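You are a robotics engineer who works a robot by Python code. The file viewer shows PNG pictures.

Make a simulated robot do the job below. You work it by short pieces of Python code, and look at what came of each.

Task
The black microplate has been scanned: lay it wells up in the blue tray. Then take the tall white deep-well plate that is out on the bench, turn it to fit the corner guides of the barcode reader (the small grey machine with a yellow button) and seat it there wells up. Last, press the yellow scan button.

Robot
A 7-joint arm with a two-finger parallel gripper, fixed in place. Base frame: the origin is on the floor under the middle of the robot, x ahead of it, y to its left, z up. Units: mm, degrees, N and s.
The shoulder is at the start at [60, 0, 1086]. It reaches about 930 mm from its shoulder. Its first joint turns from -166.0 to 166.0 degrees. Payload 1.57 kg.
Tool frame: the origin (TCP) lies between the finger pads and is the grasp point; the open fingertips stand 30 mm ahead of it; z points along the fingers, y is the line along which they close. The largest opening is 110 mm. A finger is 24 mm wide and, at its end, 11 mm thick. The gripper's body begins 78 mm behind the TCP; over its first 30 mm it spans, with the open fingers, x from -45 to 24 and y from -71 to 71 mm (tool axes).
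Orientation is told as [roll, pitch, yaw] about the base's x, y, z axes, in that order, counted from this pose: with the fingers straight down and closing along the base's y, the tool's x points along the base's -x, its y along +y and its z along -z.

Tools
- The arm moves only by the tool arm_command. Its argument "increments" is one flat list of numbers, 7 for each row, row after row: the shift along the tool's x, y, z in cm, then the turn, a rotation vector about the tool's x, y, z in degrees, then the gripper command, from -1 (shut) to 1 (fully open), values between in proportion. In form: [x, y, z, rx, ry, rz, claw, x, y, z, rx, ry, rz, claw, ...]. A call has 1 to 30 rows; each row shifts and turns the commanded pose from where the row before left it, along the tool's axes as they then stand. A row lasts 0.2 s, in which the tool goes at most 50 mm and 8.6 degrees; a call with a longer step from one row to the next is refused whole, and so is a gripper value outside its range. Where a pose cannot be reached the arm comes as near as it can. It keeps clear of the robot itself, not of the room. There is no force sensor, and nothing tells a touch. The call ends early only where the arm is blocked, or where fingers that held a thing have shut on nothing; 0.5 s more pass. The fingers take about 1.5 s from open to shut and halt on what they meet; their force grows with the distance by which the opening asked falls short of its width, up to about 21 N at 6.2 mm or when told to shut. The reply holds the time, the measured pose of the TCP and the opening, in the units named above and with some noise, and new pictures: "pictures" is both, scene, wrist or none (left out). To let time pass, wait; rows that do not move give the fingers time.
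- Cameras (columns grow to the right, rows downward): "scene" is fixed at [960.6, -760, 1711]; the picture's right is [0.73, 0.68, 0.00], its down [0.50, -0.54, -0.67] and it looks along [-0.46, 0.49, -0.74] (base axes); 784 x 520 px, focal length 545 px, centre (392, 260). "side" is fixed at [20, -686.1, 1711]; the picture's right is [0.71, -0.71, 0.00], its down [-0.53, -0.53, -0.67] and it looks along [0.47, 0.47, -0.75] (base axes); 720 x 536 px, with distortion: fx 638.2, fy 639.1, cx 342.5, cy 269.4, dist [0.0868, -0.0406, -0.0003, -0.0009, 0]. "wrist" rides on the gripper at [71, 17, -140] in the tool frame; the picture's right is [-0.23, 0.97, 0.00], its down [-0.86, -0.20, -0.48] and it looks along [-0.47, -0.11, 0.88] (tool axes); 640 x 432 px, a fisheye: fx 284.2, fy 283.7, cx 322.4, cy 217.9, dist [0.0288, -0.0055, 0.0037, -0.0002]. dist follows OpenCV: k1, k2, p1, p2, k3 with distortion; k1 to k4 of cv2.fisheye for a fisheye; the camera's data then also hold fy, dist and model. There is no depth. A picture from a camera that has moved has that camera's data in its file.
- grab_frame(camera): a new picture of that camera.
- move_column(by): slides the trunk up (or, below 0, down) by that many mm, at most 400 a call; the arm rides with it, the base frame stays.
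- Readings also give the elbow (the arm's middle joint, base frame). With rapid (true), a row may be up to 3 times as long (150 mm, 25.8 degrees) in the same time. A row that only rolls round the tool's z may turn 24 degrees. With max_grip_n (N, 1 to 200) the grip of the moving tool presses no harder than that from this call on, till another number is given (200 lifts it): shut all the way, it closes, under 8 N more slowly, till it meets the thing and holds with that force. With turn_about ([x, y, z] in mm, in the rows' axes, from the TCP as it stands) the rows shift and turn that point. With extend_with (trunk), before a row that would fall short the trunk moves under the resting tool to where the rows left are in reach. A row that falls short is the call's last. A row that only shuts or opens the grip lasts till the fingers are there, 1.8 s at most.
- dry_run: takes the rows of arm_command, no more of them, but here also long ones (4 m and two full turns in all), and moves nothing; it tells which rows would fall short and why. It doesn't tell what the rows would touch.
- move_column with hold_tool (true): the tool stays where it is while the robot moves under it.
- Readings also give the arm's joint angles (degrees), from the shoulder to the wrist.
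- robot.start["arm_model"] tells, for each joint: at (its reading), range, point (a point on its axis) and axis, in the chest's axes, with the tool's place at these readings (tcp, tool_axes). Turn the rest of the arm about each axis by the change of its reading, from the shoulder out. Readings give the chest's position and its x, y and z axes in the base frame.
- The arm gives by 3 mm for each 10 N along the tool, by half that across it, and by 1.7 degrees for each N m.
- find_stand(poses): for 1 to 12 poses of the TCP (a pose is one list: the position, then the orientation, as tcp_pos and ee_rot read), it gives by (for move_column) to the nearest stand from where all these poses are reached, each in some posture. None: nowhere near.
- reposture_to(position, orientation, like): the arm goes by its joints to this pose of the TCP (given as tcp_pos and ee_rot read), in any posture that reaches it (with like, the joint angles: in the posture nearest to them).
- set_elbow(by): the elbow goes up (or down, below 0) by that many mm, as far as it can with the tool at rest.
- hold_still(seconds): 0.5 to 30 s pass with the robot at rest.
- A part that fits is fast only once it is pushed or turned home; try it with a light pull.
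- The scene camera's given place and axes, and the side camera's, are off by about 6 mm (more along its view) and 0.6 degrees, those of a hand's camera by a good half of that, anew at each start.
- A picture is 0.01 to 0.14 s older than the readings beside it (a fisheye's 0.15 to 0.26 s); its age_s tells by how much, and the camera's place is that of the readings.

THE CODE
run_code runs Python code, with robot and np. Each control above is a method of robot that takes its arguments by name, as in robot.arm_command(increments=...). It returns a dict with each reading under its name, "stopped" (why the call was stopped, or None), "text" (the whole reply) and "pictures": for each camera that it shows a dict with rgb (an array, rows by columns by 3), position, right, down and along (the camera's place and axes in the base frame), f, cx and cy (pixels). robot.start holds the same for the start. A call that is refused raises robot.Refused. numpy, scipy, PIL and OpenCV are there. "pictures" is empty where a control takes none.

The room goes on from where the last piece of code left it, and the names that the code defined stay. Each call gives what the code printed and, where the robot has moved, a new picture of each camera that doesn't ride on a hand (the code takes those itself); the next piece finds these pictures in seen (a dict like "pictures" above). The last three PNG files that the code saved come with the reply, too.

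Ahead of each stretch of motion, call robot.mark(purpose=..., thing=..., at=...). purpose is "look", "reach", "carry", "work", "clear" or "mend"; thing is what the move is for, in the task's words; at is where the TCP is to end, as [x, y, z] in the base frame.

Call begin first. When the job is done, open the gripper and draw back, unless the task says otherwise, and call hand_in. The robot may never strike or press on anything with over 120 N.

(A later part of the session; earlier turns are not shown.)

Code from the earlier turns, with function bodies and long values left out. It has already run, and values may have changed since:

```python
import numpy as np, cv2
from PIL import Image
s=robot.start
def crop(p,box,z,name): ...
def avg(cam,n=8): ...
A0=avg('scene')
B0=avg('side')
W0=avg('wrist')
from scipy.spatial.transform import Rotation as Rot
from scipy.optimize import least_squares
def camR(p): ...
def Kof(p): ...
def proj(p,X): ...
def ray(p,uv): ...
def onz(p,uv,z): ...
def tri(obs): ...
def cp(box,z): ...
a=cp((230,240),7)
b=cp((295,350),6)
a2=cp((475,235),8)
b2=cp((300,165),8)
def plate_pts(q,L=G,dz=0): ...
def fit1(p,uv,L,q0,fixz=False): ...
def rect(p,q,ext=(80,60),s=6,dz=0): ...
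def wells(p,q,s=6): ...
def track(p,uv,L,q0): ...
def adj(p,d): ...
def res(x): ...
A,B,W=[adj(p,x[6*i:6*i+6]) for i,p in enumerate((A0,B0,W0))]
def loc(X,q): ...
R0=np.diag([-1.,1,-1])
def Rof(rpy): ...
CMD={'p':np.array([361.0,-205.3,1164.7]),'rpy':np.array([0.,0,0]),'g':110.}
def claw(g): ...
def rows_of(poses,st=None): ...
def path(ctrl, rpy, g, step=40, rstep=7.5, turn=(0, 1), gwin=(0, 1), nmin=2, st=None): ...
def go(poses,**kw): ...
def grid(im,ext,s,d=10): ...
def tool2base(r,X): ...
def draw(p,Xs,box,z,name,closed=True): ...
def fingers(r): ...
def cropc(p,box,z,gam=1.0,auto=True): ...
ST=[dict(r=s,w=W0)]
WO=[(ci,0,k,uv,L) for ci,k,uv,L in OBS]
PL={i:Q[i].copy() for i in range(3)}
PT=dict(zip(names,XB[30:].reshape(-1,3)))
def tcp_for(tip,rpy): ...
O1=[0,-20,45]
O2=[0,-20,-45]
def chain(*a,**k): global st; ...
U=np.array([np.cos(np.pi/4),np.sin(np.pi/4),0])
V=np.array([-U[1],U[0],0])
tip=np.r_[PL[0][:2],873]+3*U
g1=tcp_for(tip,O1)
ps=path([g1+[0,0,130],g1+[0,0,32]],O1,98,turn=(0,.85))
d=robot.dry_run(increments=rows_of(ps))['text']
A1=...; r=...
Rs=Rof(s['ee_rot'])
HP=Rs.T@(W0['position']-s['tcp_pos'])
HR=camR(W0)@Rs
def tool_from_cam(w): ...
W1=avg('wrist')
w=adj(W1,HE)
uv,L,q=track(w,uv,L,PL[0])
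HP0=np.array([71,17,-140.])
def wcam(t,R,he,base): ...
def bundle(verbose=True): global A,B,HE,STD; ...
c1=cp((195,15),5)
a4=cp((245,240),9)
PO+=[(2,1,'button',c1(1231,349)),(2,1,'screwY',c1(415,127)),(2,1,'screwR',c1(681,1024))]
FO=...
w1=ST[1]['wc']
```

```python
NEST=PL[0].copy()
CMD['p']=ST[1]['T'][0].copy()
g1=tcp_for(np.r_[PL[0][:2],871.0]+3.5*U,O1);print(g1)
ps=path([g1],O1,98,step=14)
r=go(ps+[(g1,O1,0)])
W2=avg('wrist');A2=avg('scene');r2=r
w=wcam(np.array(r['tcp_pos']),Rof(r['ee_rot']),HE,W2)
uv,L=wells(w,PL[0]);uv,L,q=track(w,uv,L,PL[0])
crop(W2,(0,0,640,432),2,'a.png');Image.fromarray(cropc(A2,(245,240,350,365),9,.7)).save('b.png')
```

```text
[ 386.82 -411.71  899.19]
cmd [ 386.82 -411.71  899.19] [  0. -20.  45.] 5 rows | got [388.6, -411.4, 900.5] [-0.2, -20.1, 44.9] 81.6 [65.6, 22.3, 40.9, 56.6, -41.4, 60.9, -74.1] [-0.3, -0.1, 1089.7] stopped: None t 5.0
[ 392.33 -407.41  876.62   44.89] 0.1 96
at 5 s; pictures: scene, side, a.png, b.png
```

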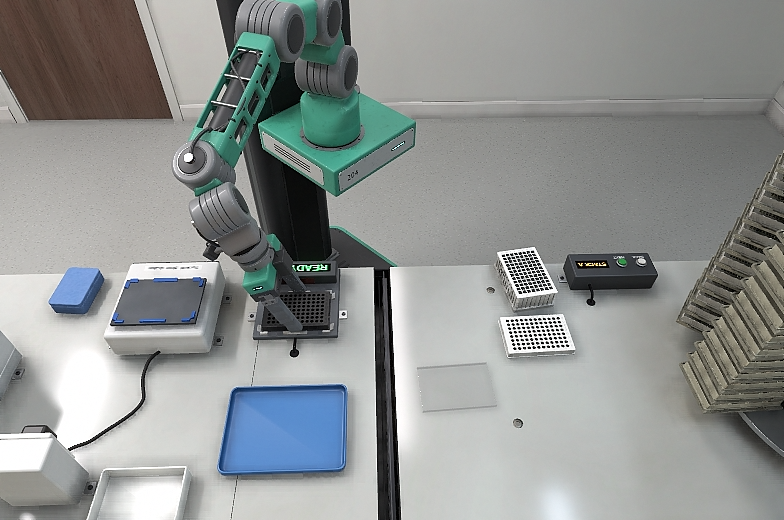

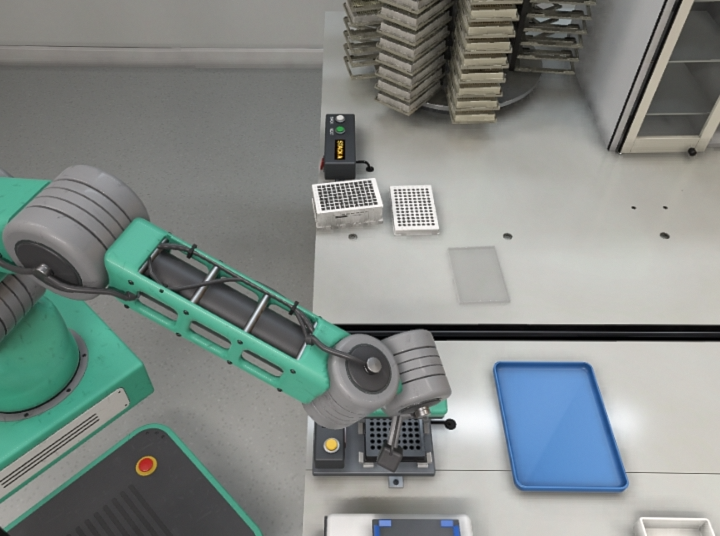

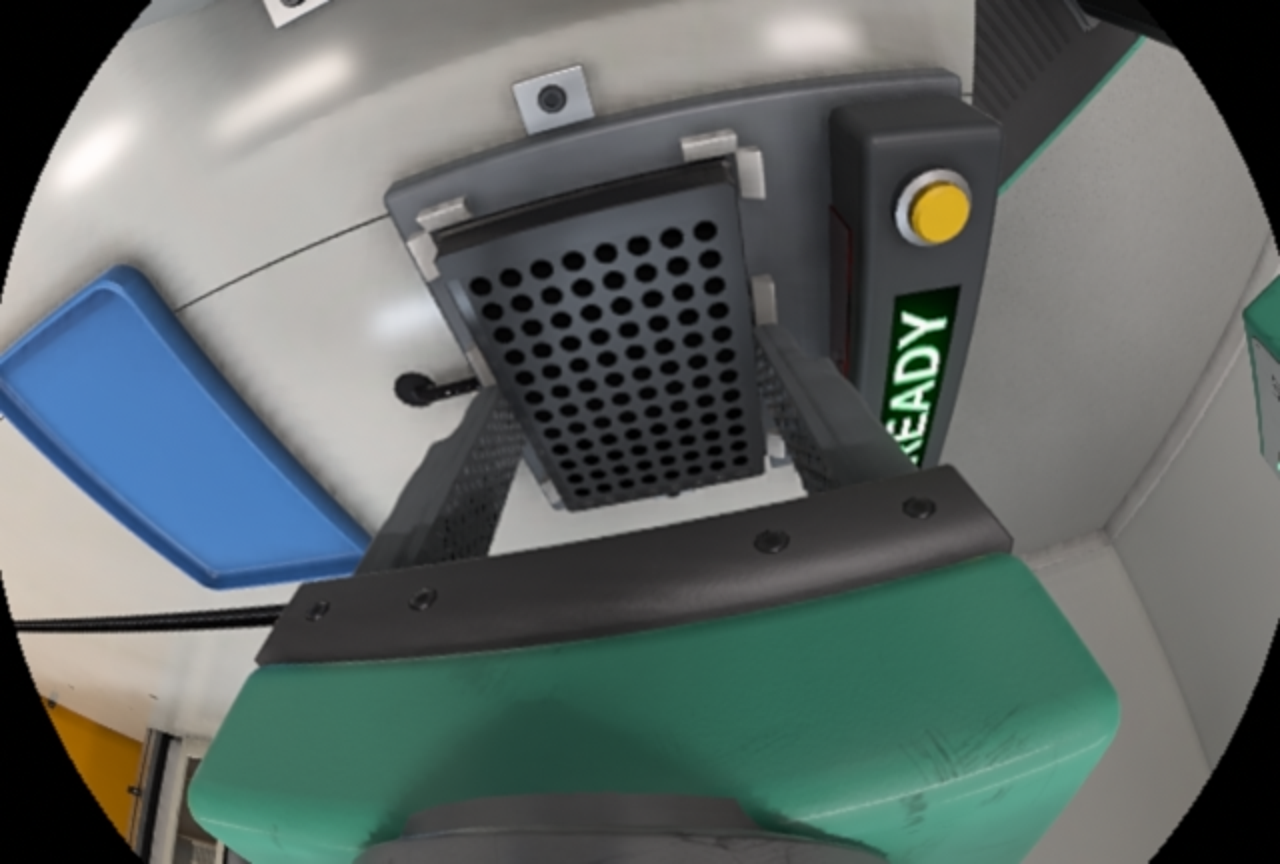

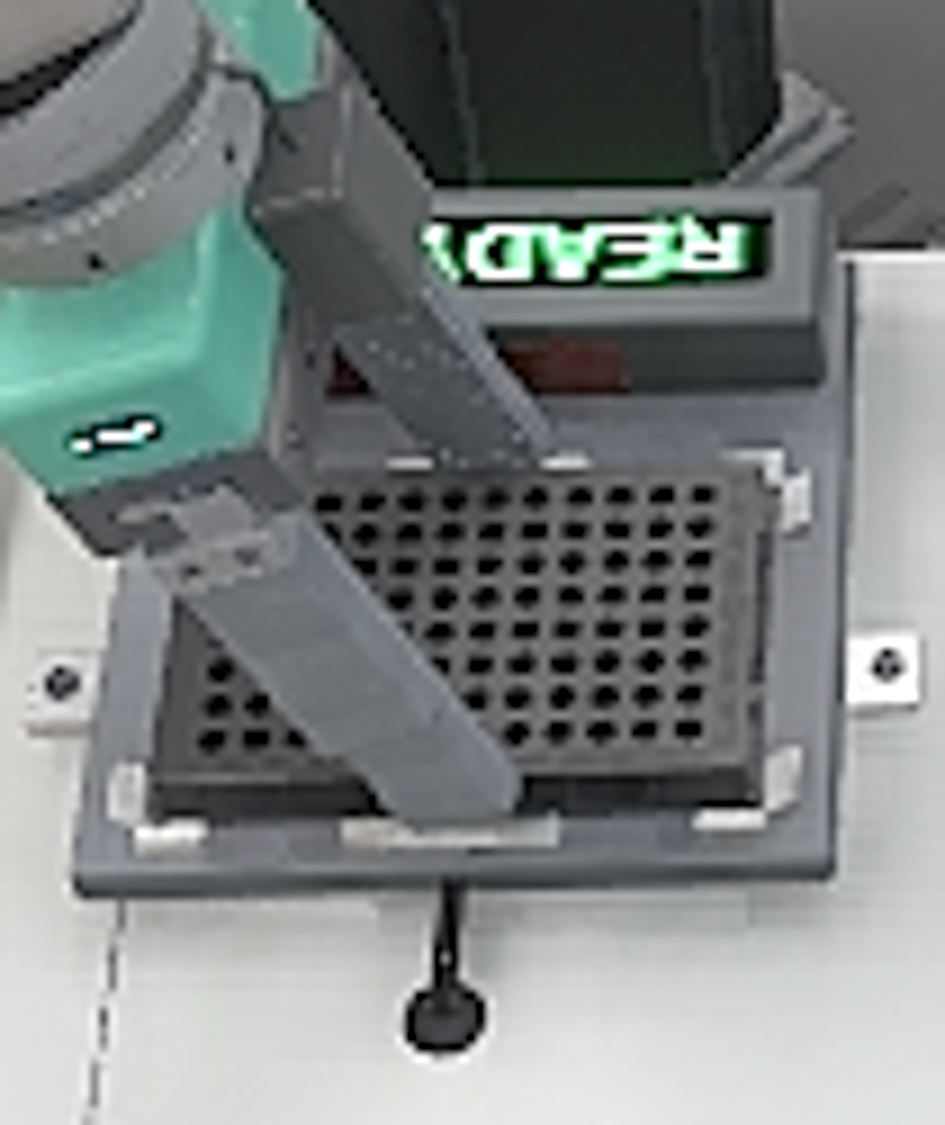

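```python
def fit6(w,uv,L,q):
    def P(x): 
        R=Rot.from_euler('xyz',x[3:],degrees=True).as_matrix();return x[:3]+np.c_[L,np.zeros(len(L))]@R.T
    r=least_squares(lambda x:(proj(w,P(x))-uv).ravel(),np.r_[q[:3],0,0,q[3]],loss='soft_l1',f_scale=.4);return r.x,np.sqrt(np.mean(r.fun**2))
w=wcam(g1,Rof(O1),HE,W2);x6,e=fit6(w,uv,L,PL[0]);print('plate if the hand is at cmd',x6,e)
UV2=(uv,L)
# rim of the tray: outer silhouettes
QT=np.array([557,-571,862.5,45.])
Image.fromarray(np.vstack([grid(rect(p,QT,(120,90),4),(120,90),4) for p in (A,B)])).save('a.png')
Image.fromarray(np.vstack([grid(rect(p,QT,(120,90),4),(120,90),4) for p in (ST[1]['wc'],w)])).save('b.png')
```

```text
plate if the hand is at cmd [ 390.43 -407.7   875.34    0.13    0.13   45.05] 0.09387300801562223
at 5 s; pictures: a.png, b.png
```

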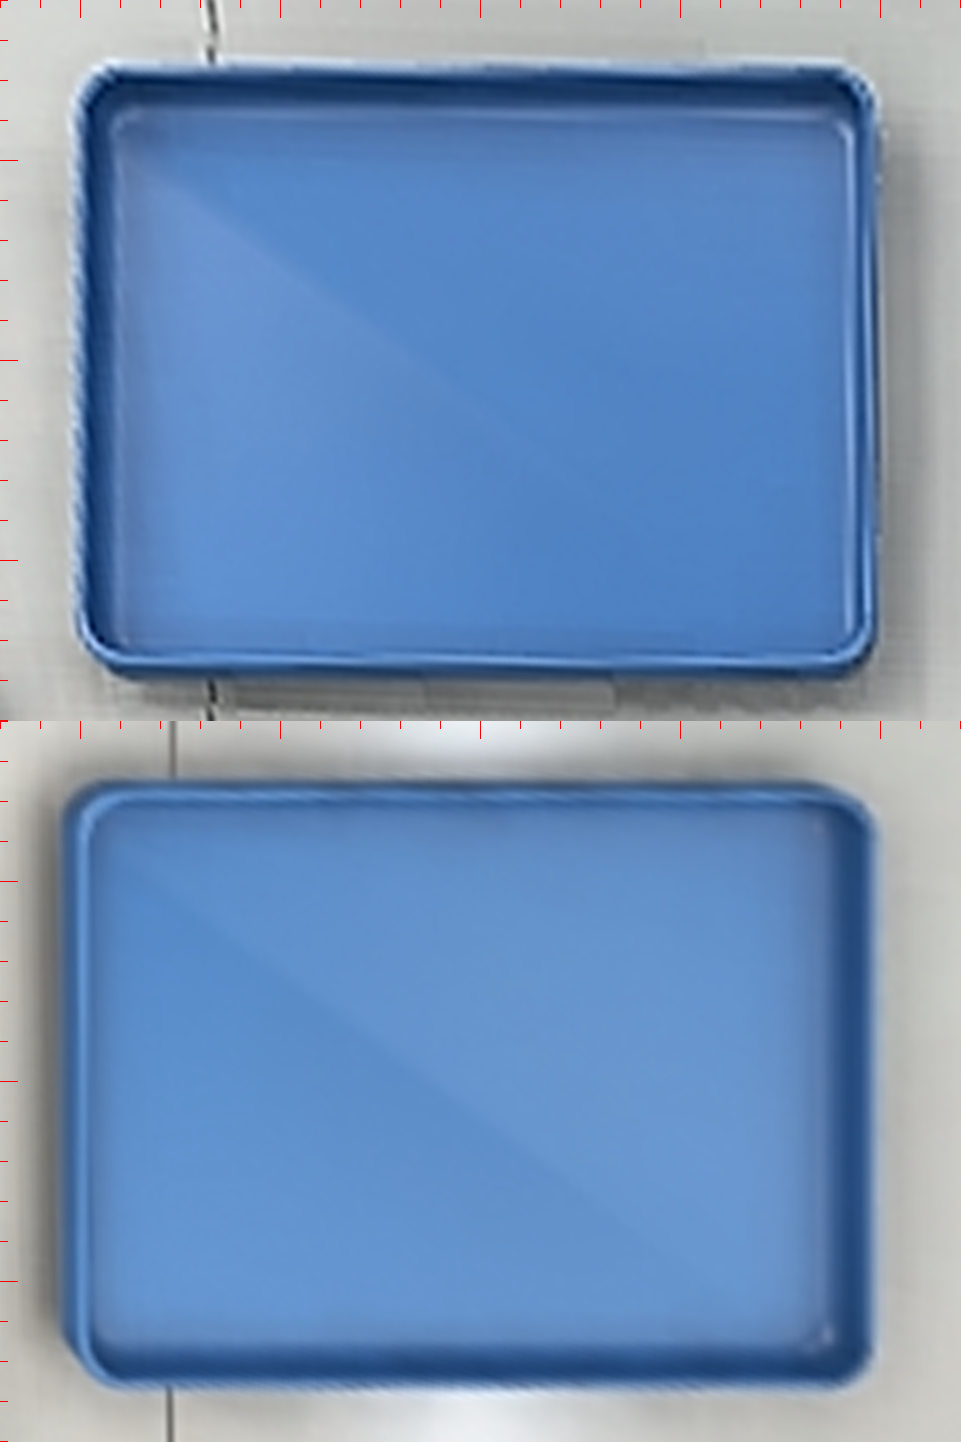

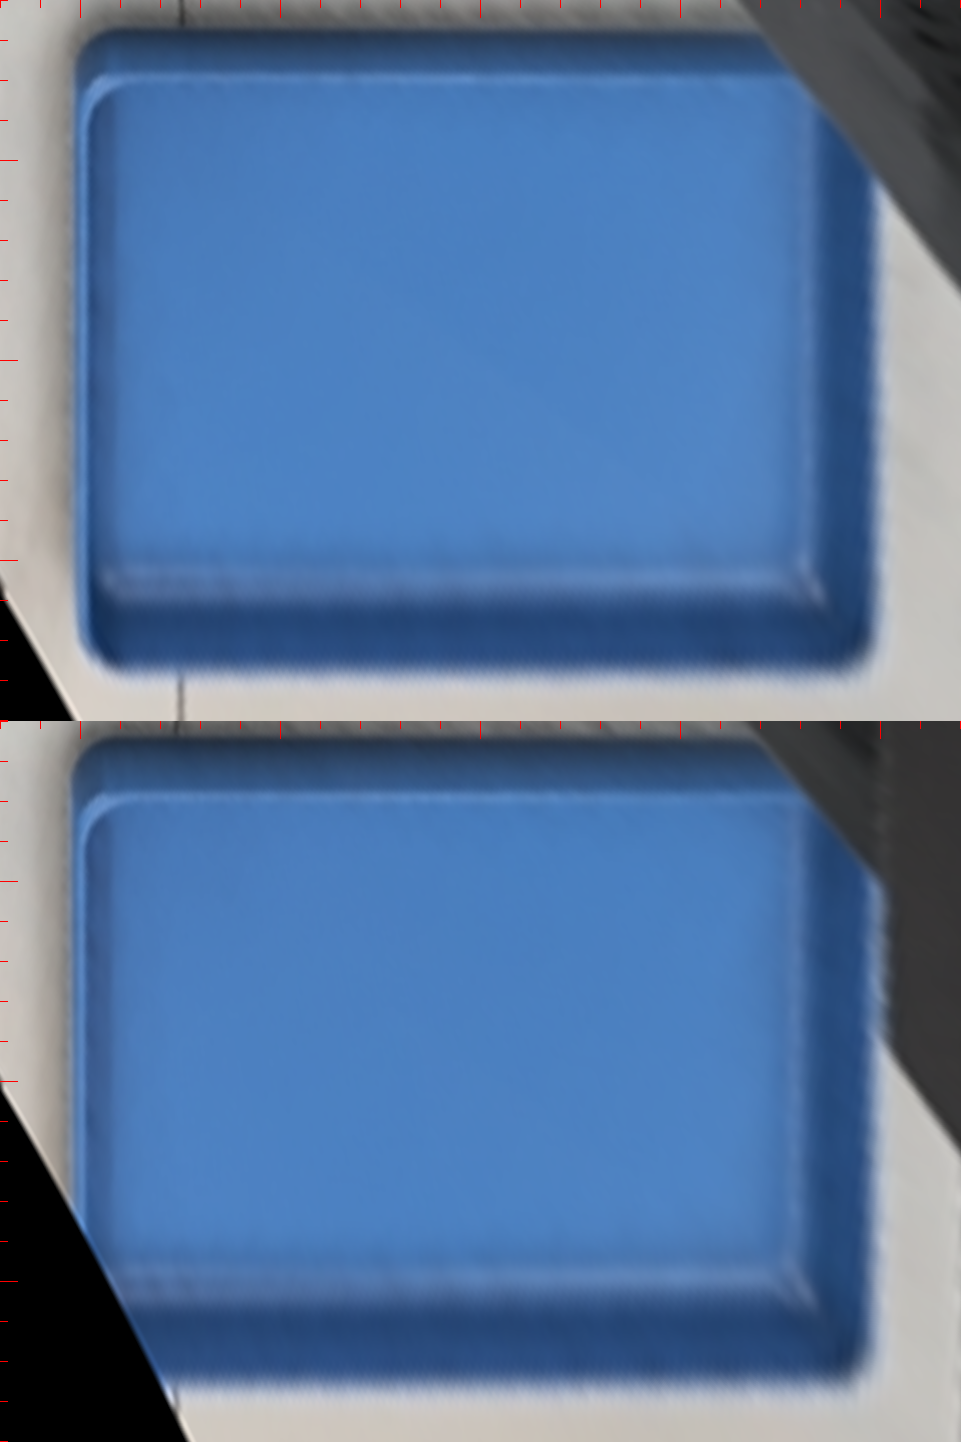

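```python
TC=np.array([557.9,-572.5,0])
g2=TC+5.4*V+[0,0,890.2]
st=dict(CMD)
ps=path([g1+[0,0,55],(g1+g2)/2+[0,0,55],g2+[0,0,42],g2+[0,0,22]],O2,0,step=25,rstep=7.5,turn=(.17,.85))
ps=[(g1+[0,0,3],np.array(O1,float),0)]+ps
for p in ps: print(p[0],p[1],np.hypot(*((p[0]-243*Rof(p[1])[:,2])[:2]-[60,0])).round())
d=robot.dry_run(increments=rows_of(ps))['text'];print(d,len(ps))
if d.startswith('every'):
    robot.mark(purpose='carry',thing='black microplate to the blue tray',at=[float(v) for v in g2])
    r=go(ps);r3=r
    W3=avg('wrist');A3=avg('scene');B3=avg('side')
    crop(W3,(0,0,640,432),2,'a.png');Image.fromarray(cropc(A3,(205,330,365,490),6,.8)).save('b.png')
```

```text
[ 386.82 -411.71  902.19] [  0. -20.  45.] 541.0
[ 386.95 -411.83  905.14] [  0. -20.  45.] 542.0
[ 388.14 -412.95  916.92] [  0. -20.  45.] 543.0
[ 391.98 -416.56  930.78] [  0. -20.  45.] 548.0
[ 399.05 -423.19  941.94] [  0.   -20.    44.48] 557.0
[ 408.64 -432.18  948.78] [  0.   -20.    37.29] 559.0
[ 419.26 -442.15  951.67] [  0.  -20.   30.1] 563.0
[ 430.1  -452.33  951.86] [  0.  -20.   22.9] 567.0
[ 440.94 -462.5   951.14] [  0.   -20.    15.71] 571.0
[ 451.77 -472.66  950.2 ] [  0.   -20.     8.52] 575.0
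[ 462.59 -482.82  949.05] [  0.   -20.     1.32] 581.0
[ 473.4  -492.96  947.67] [  0.   -20.    -5.87] 587.0
[ 484.19 -503.09  946.09] [  0.   -20.   -13.06] 594.0
[ 494.96 -513.2   944.29] [  0.   -20.   -20.26] 602.0
[ 505.71 -523.29  942.28] [  0.   -20.   -27.45] 611.0
[ 516.44 -533.35  940.02] [  0.   -20.   -34.64] 622.0
[ 527.07 -543.34  937.08] [  0.   -20.   -41.84] 634.0
[ 537.49 -553.11  932.93] [  0. -20. -45.] 648.0
[ 547.26 -562.28  926.52] [  0. -20. -45.] 661.0
[ 553.14 -567.79  917.96] [  0. -20. -45.] 669.0
[ 554.08 -568.68  912.2 ] [  0. -20. -45.] 670.0
every row is in reach 21
cmd [ 554.08 -568.68  912.2 ] [  0. -20. -45.] 21 rows | got [554.8, -570.6, 912.4] [0.1, -20.2, -45.0] 81.6 [50.1, 63.3, 10.7, 25.6, -3.6, 60.3, -1.6] [-0.3, -0.1, 1089.7] stopped: None t 9.6
at 10 s; pictures: scene, side, a.png, b.png
```

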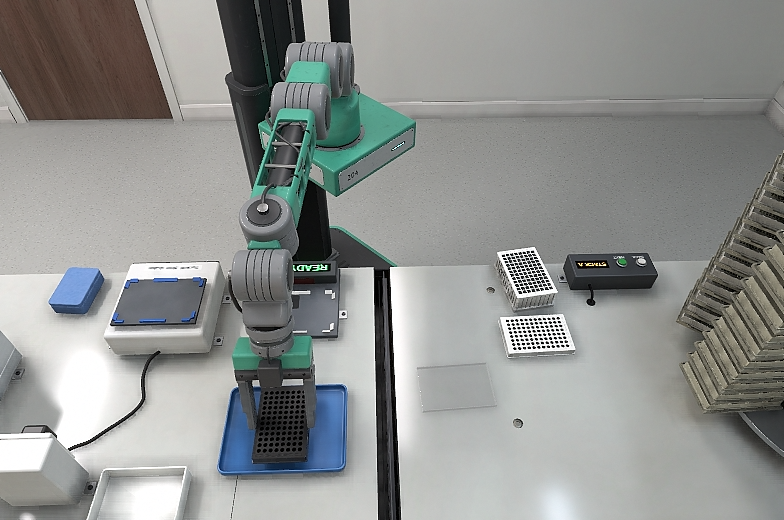

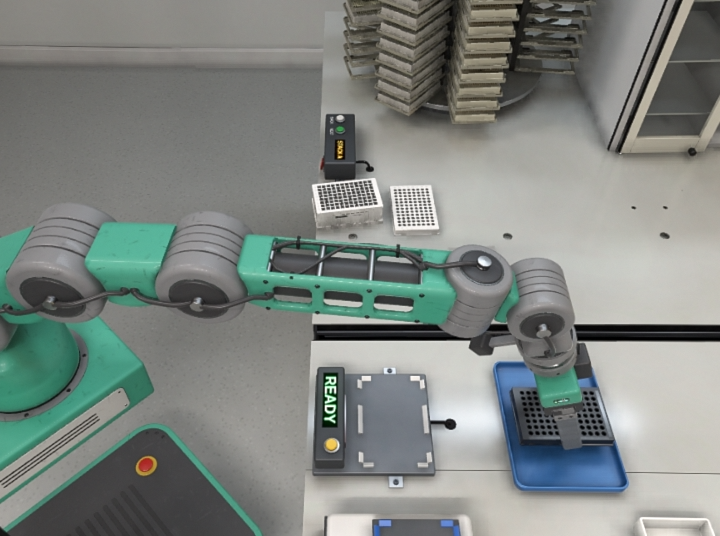

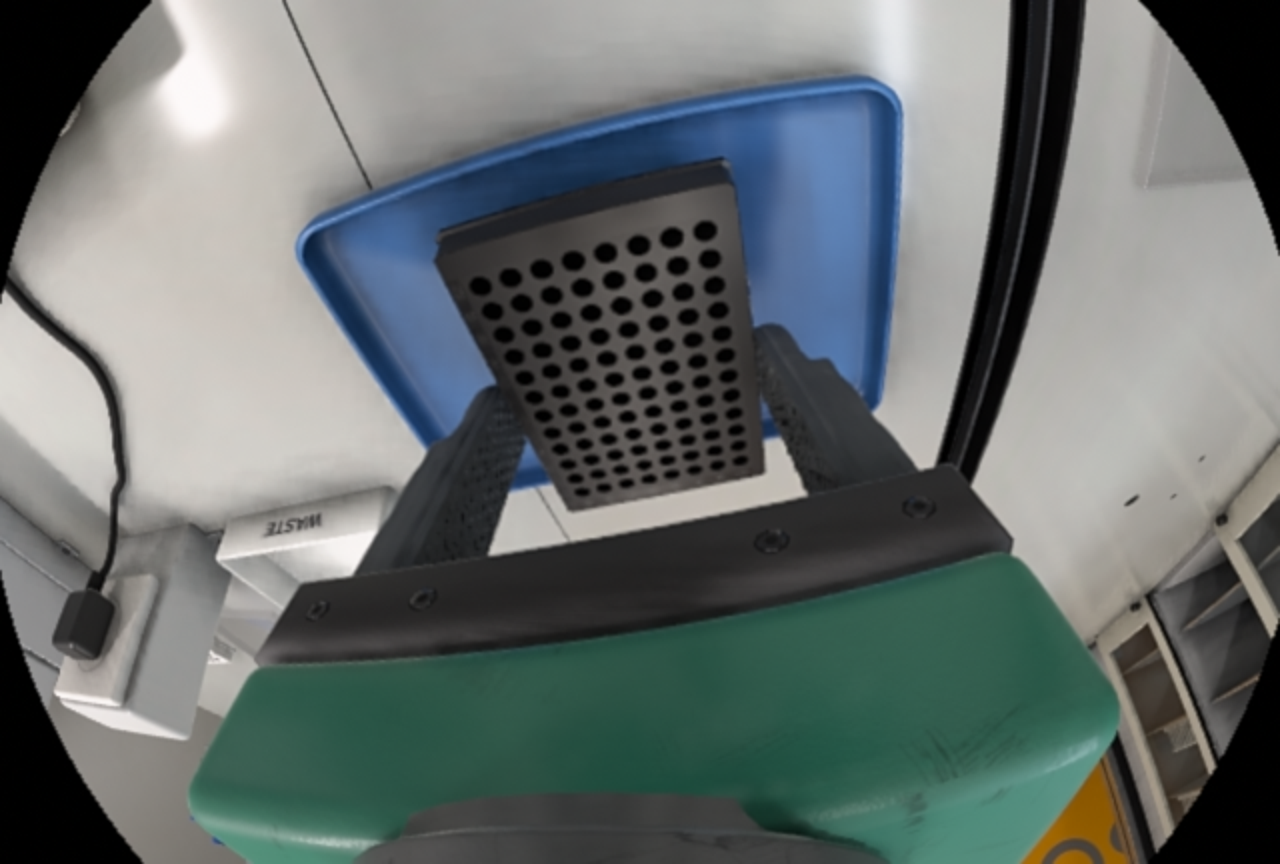

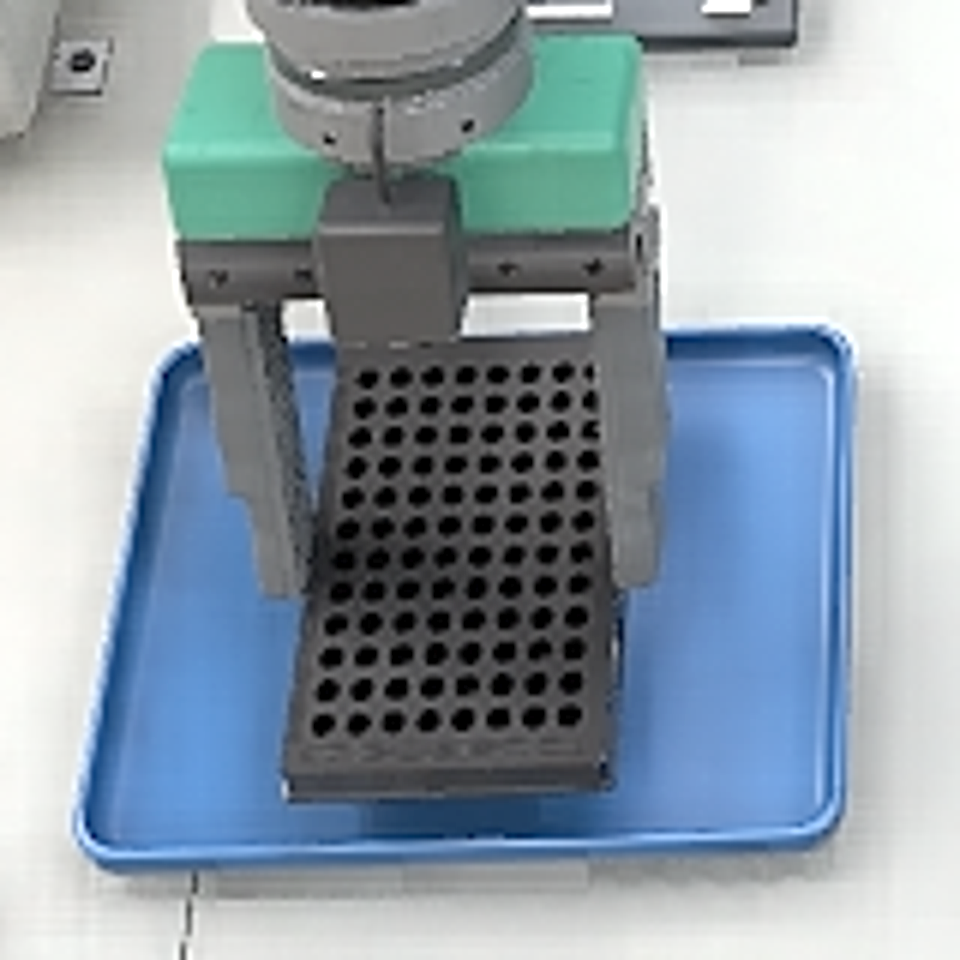

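```python
def withrgb(c,p): d=dict(c);d['rgb']=p['rgb'];return d
ST.append(dict(r=r3,w=W3));si=len(ST)-1
q0=np.array([558.5,-573.5,888.3,-45.]);PL[3]=q0
w=wcam(np.array(r3['tcp_pos']),Rof(r3['ee_rot']),HE,W3)
for ci,p in enumerate((withrgb(A,A3),withrgb(B,B3),w)):
    uv,L=wells(p,q0);q,e=fit1(p,uv,L,q0,fixz=ci<2)
    ok=np.linalg.norm(proj(p,plate_pts(q,L))-uv,axis=1)<(.3 if ci<2 else .8);print(q,e,len(L),ok.sum())
    WO.append((ci,si,3,uv[ok],L[ok]))
bundle()
QT=np.array([557.9,-572.5,862.5,45.])
foot=np.array([[-63.9,-42.75],[63.9,-42.75],[63.9,42.75],[-63.9,42.75]])
def rectov(p,q,ext,s_,polys,dz=0):
    im=grid(rect(p,q,ext,s_,dz),ext,s_)
    for X in polys:
        l=loc(X,q);uv=np.c_[(l[:,0]+ext[0])*s_,(ext[1]-l[:,1])*s_].round().astype(np.int32);cv2.polylines(im,[uv],True,(255,255,0),1,cv2.LINE_AA)
    return im
Image.fromarray(np.vstack([rectov(p,QT,(120,90),4,[plate_pts(PL[3],foot)]) for p in (ST[si]['wc'],withrgb(A,A3))])).save('a.png')
Image.fromarray(rectov(withrgb(B,B3),PL[0],(90,70),7,[plate_pts(PL[0],foot)],dz=-8.8)).save('b.png')
Image.fromarray(cropc(B3,(305,170,395,240),14)).save('c.png')
```

```text
[ 557.95 -575.43  888.3   -44.84] 0.07166059707085456 95 94
[ 557.01 -575.64  888.3   -44.98] 0.10171781129762406 54 53
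[ 558.94 -574.33  888.4   -44.95] 0.1171970323962903 96 96
cams [[ 1.03 -1.66  5.72 -0.35 -0.21  0.62]
 [-0.1   3.62  6.13  0.02  0.3  -0.13]
 [ 1.62  0.15 -4.5  -0.22 -0.63  0.17]
 [-1.22  0.56  0.32  0.09 -0.02  0.12]]
stations [[-0.13 -0.23 -0.44  0.03  0.06 -0.06]
 [ 0.55 -0.29  0.77  0.06 -0.07  0.08]
 [-0.14 -0.34 -0.25 -0.02  0.07  0.02]]
plate 0 [ 392.32 -407.04  874.8    45.08] +- [0.34 0.32 0.47 0.1 ]
plate 1 [ 757.57 -129.23  862.31   47.14] +- [0.66 0.73 0.87 0.14]
plate 2 [666.82 -37.66 891.98 -36.02] +- [0.72 0.68 0.85 0.15]
plate 3 [ 558.83 -575.03  887.92  -44.74] +- [0.39 0.37 0.48 0.1 ]
{'button': array([ 291.1, -383.9,  895.9]), 'screwY': array([ 329.7, -469.9,  853.6]), 'screwR': array([ 455. , -344.2,  853.4]), 'grommet': array([ 452.6, -467. ,  849.1]), 'hole': array([626.7, -93.5, 848.8]), 'hole2': array([ 832.4, -298.3,  847.8])}
well rms px [0.07, 0.08, 0.08, 0.09, 0.07, 0.15, 0.17, 0.11, 0.06, 0.1, 0.1]
finger res (sigma) [ 0.37 -1.66  1.35  0.4  -1.14  0.94 -0.05  0.09  1.51  0.2   0.51 -0.37 -1.28 -0.17 -1.15 -0.38 -1.23 -0.13  1.09 -0.63  1.16 -0.21  1.06  0.35
 -1.    0.87  0.46 -2.06 -0.12 -1.33 -1.72 -1.48]
pt res [ 0.11  0.07  0.15 -0.43 -0.07 -0.21  0.09  0.17 -0.21 -0.32 -0.07  0.18 -0.14  0.06  0.1   0.06  0.15  0.35 -0.    0.02 -0.1   0.06 -0.01  0.24
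 -0.07  0.1  -0.06 -0.1  -0.07  0.08 -0.06 -0.09  0.04 -0.33 -0.13 -0.32  0.28 -0.05]
at 10 s; pictures: a.png, b.png, c.png
```

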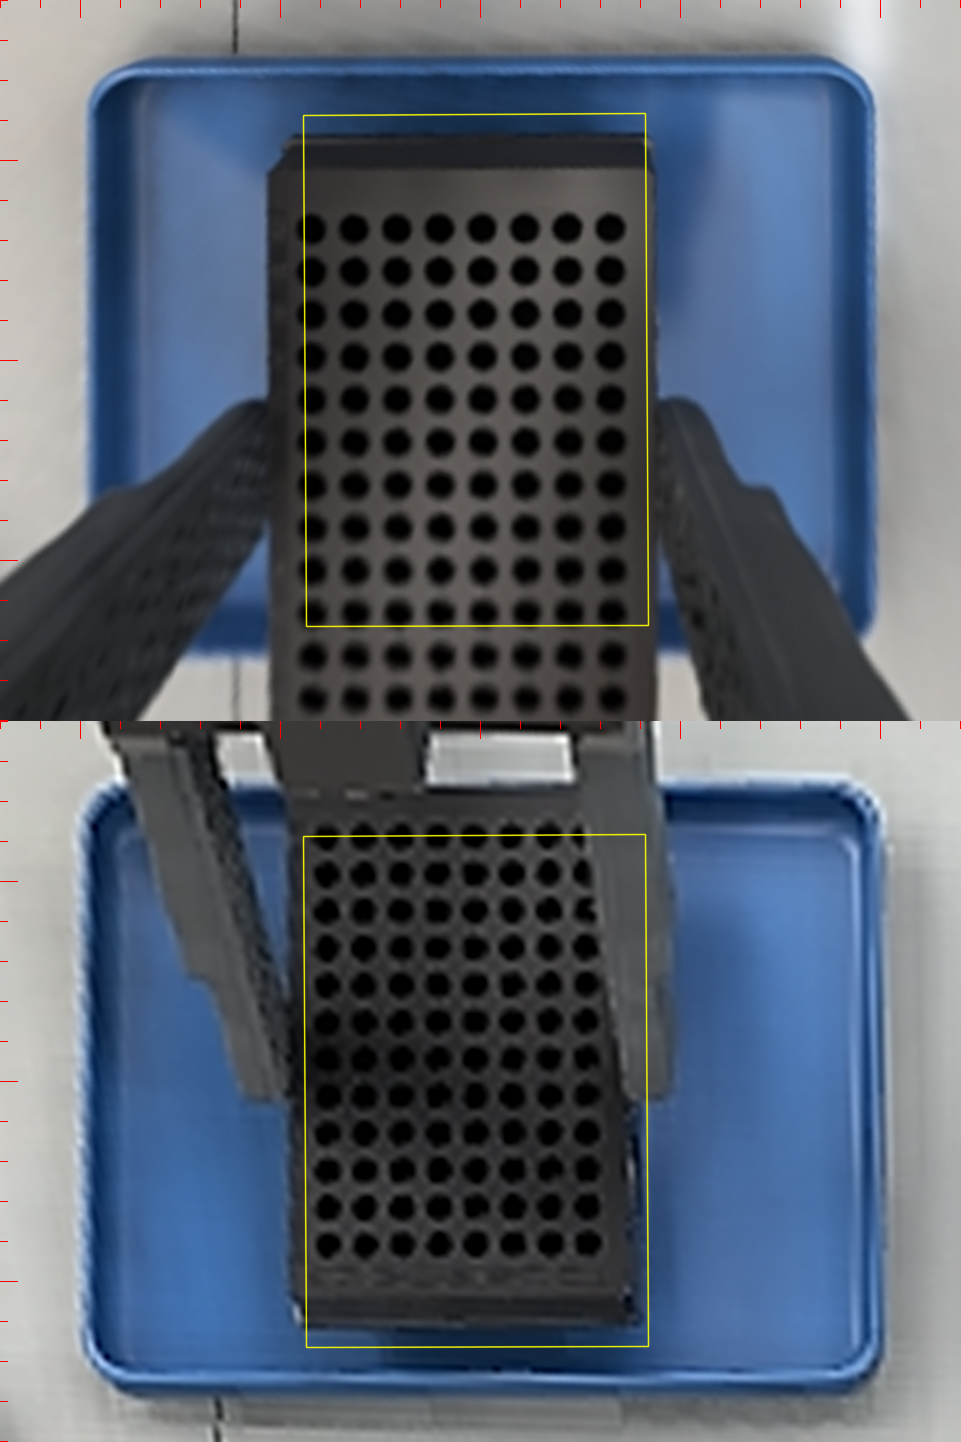

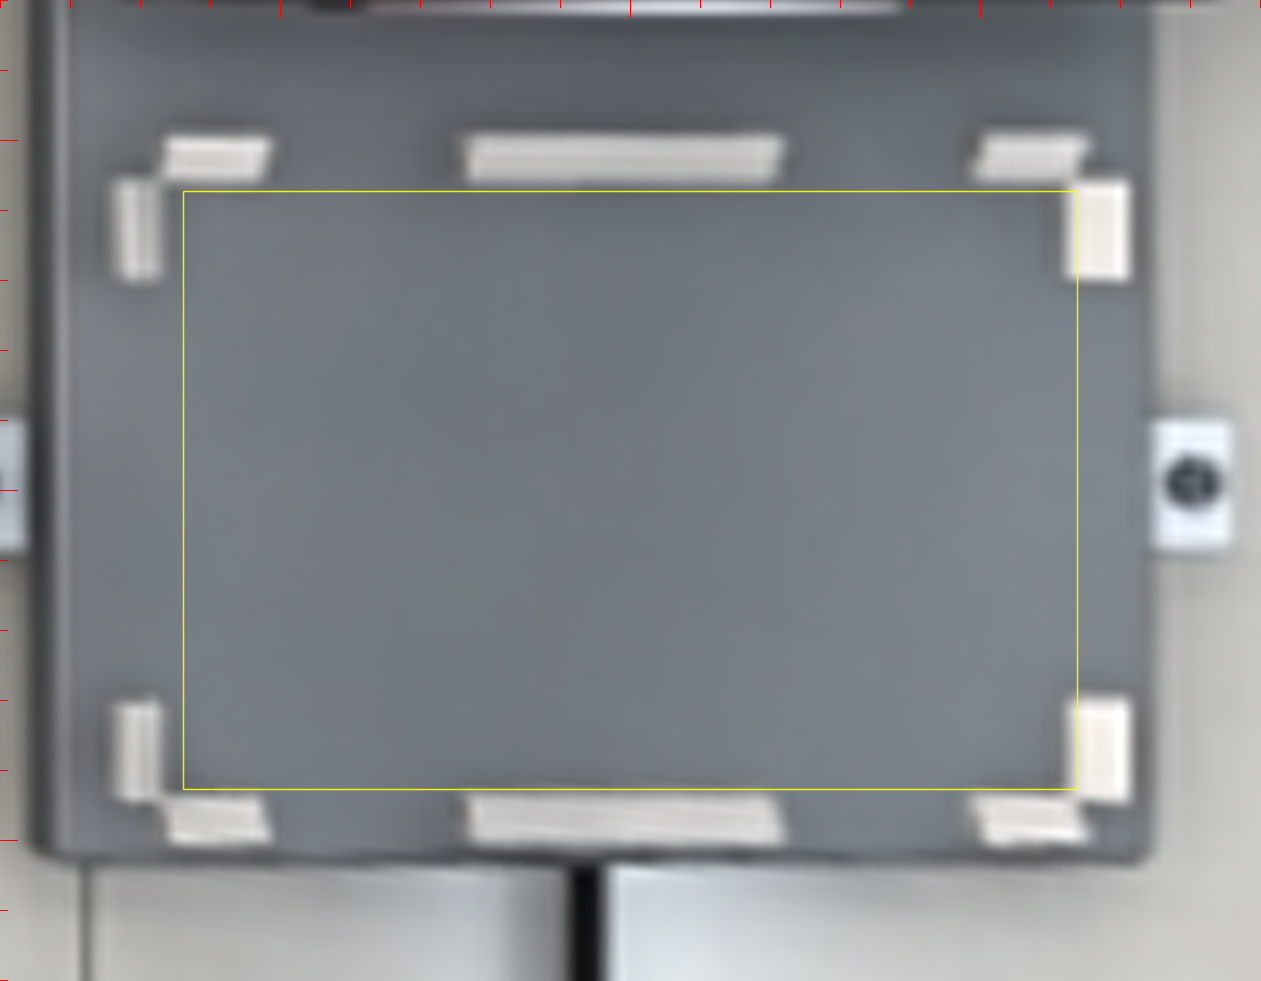

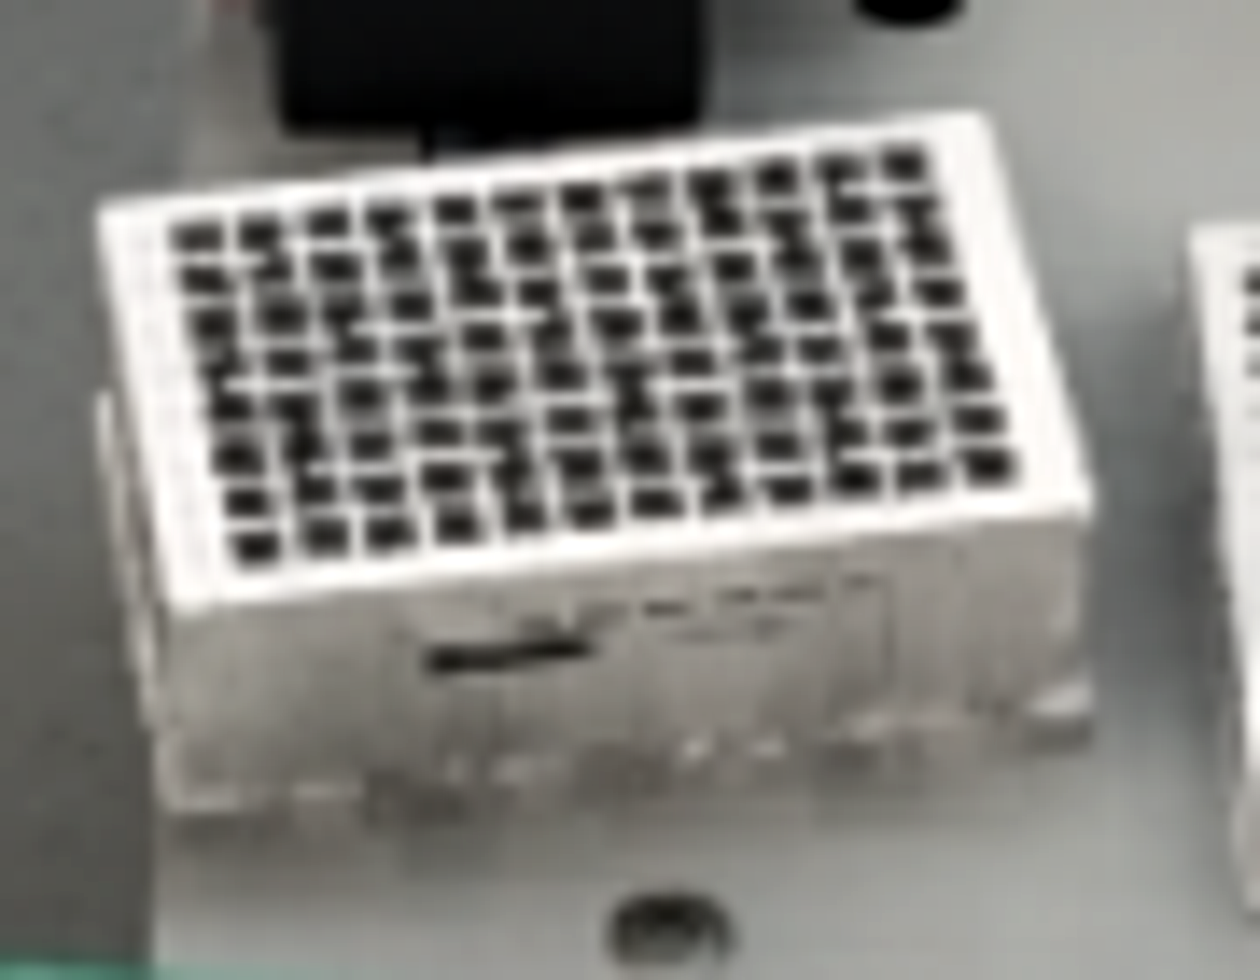

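```python
CMD['p']=ST[si]['T'][0].copy()
g2=CMD['p']+2*V+[0,0,-23.3]
r=go(path([g2],O2,0,step=8));r4=r
W4=avg('wrist');A4=avg('scene');B4=avg('side')
def multi(ps,q0,thr=.3,six=False):
    ob=[]
    for p in ps:
        uv,L=wells(p,q0);q,e=fit1(p,uv,L,q0,fixz=True);uv,L=wells(p,q);q,e=fit1(p,uv,L,q0,fixz=True)
        ok=np.linalg.norm(proj(p,plate_pts(q,L))-uv,axis=1)<thr;ob.append((p,uv[ok],L[ok]))
    def P(x,L): return x[:3]+np.c_[L,np.zeros(len(L))]@Rot.from_euler('xyz',x[3:],degrees=True).as_matrix().T
    rr=least_squares(lambda x:np.concatenate([(proj(p,P(x,L))-uv).ravel() for p,uv,L in ob]),np.r_[q0[:3],0,0,q0[3]])
    return rr.x,np.sqrt(np.mean(rr.fun**2)).round(2),[len(o[2]) for o in ob]
q0=PL[3]+np.r_[2*V,0]+[0,0,-23,0]
print(q0,multi([withrgb(A,A4),withrgb(B,B4)],q0))
w=wcam(g2,Rof(O2),HE,W4);uv,L=wells(w,q0);print(fit6(w,uv,L,q0))
w=wcam(g2,Rof(O2),HE,W3);uv,L=wells(w,q0);print('before',fit6(w,uv,L,q0))
crop(W4,(0,0,640,432),2,'a.png');Image.fromarray(cropc(B4,(480,350,640,505),6,.8)).save('b.png')
```

```text
cmd [ 553.25 -569.52  888.85] [  0. -20. -45.] 4 rows | got [554.5, -568.4, 891.7] [-0.1, -20.1, -44.8] 81.6 [49.8, 63.3, 12.3, 26.6, -2.9, 57.8, -2.1] [-0.4, 0.2, 1089.8] stopped: None t 10.6
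[ 557.42 -573.61  864.92  -44.74] (array([ 558.31, -572.91,  866.99,    0.2 ,   -0.2 ,  -44.7 ]), np.float64(0.06), [94, 50])
(array([ 557.4 , -573.63,  864.53,    0.09,    0.12,  -44.78]), np.float64(0.09769352045627679))
before (array([ 557.4 , -573.63,  864.54,    0.08,    0.1 ,  -44.77]), np.float64(0.10019151894205904))
at 11 s; pictures: scene, side, a.png, b.png
```

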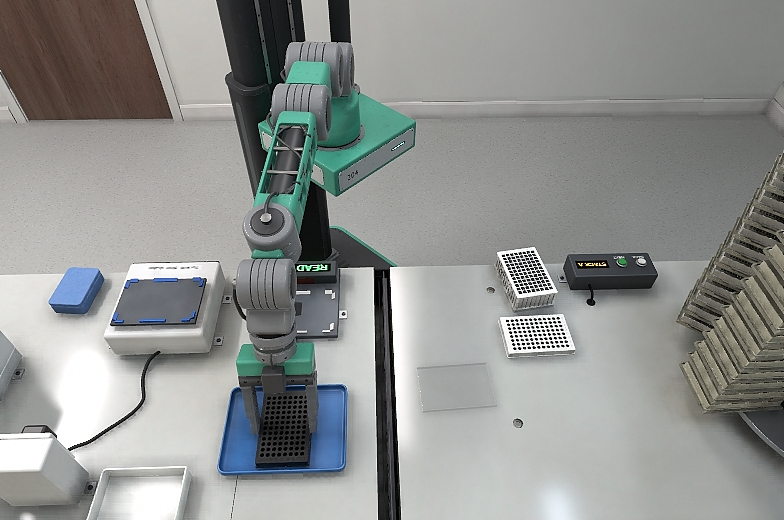

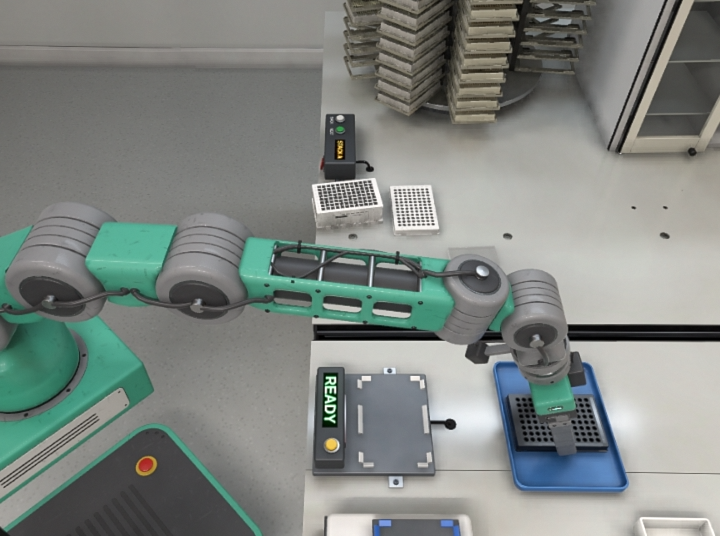

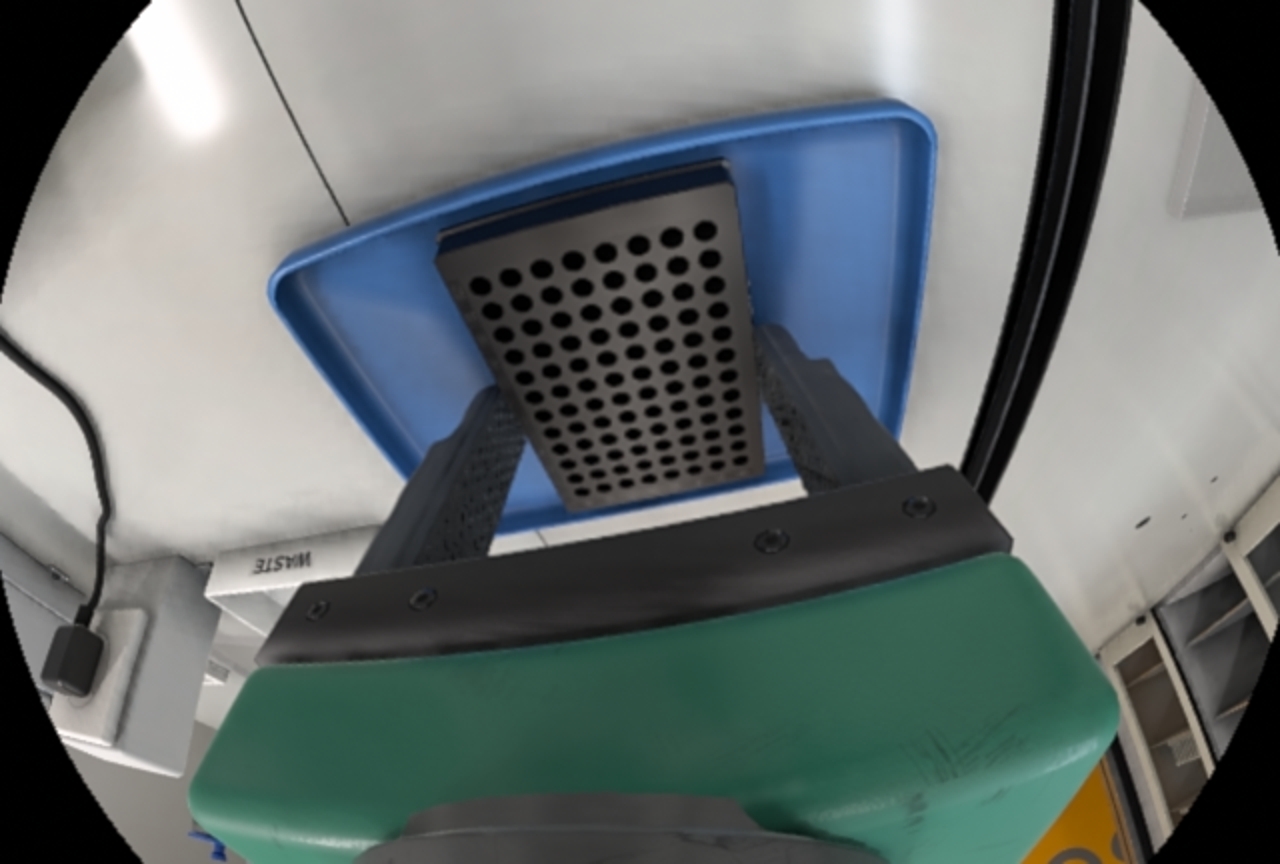

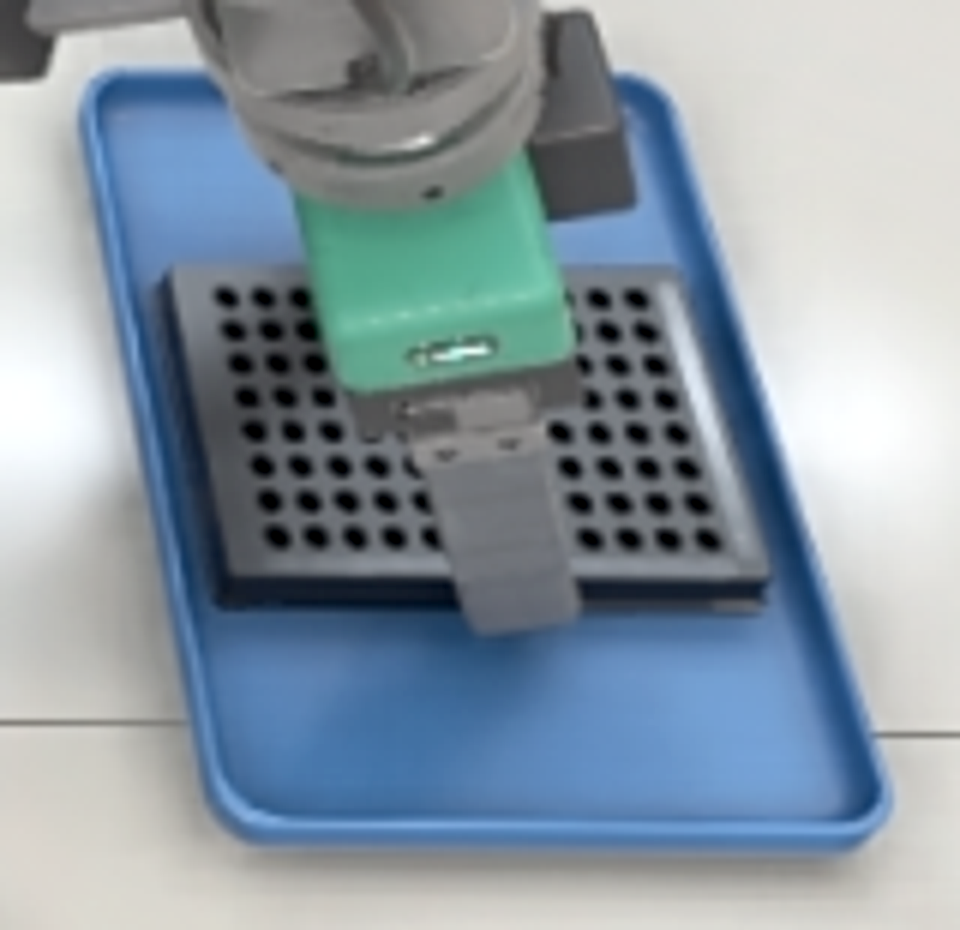

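```python
print('control box near corners (tall plate frame)',loc(onz(A,[a2(765,437)],848),PL[2]),loc(onz(B,[b2(200,115),b2(440,118)],848),PL[2]))
g2b=g2+[0,0,-1.5]
O3=[0,0,PL[2][3]];g3=np.r_[PL[2][:2],898.]
p1=[(g2b,np.array(O2,float),0)]
p2=[(g2b,np.array(O2,float),102)]
st=dict(p=g2b,rpy=np.array(O2,float),g=102)
p3=chain([g2b+[0,0,30]],O2,102,step=20,nmin=2)
p4=chain([g2b+[0,10,75],g3+[-10,-60,85],g3+[0,0,75],g3+[0,0,50]],O3,102,step=45,turn=(.15,.85))
d=robot.dry_run(increments=rows_of(p1+p2+p3+p4))['text'];print(d,len(p4))
if d.startswith('every'):
    go(p1)
    robot.mark(purpose='clear',thing='black microplate',at=[float(v) for v in p3[-1][0]])
    go(p2+p3)
    robot.mark(purpose='reach',thing='tall white deep-well plate',at=[float(v) for v in g3])
    r5=r=go(p4)
    W5=avg('wrist');A5=avg('scene');B5=avg('side')
    crop(W5,(0,0,640,432),2,'a.png');Image.fromarray(cropc(B5,(480,350,640,505),6,.8)).save('b.png')
    print(multi([withrgb(A,A5),withrgb(B,B5)],q0))
```

```text
control box near corners (tall plate frame) [[ 28.35  93.69 -43.98]] [[-29.32 103.54 -43.98]
 [ 31.31  92.7  -43.98]]
every row is in reach 15
cmd [ 553.25 -569.52  887.35] [  0. -20. -45.] 1 rows | got [554.6, -568.4, 891.7] [-0.2, -20.1, -44.8] 81.6 [49.8, 63.3, 12.3, 26.6, -2.8, 57.7, -2.2] [-0.5, 0.1, 1089.8] stopped: None t 10.8
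cmd [ 553.25 -569.52  917.35] [  0. -20. -45.] 3 rows | got [554.7, -567.7, 918.2] [-0.2, -20.1, -44.8] 101.6 [49.7, 62.3, 10.8, 26.4, -3.0, 60.4, -1.9] [-0.2, -0.2, 1089.7] stopped: None t 12.6
cmd [666.82 -37.66 948.  ] [  0.     0.   -36.02] 15 rows | got [665.5, -37.1, 950.5] [-0.2, 0.0, -35.8] 101.6 [3.4, 35.8, 21.7, 50.0, 0.2, 72.7, 32.3] [-0.3, -0.0, 1089.7] stopped: None t 16.0
(array([ 558.34, -572.99,  866.83,    0.  ,   -0.07,  -44.7 ]), np.float64(0.06), [96, 96])
at 16 s; pictures: scene, side, a.png, b.png
```

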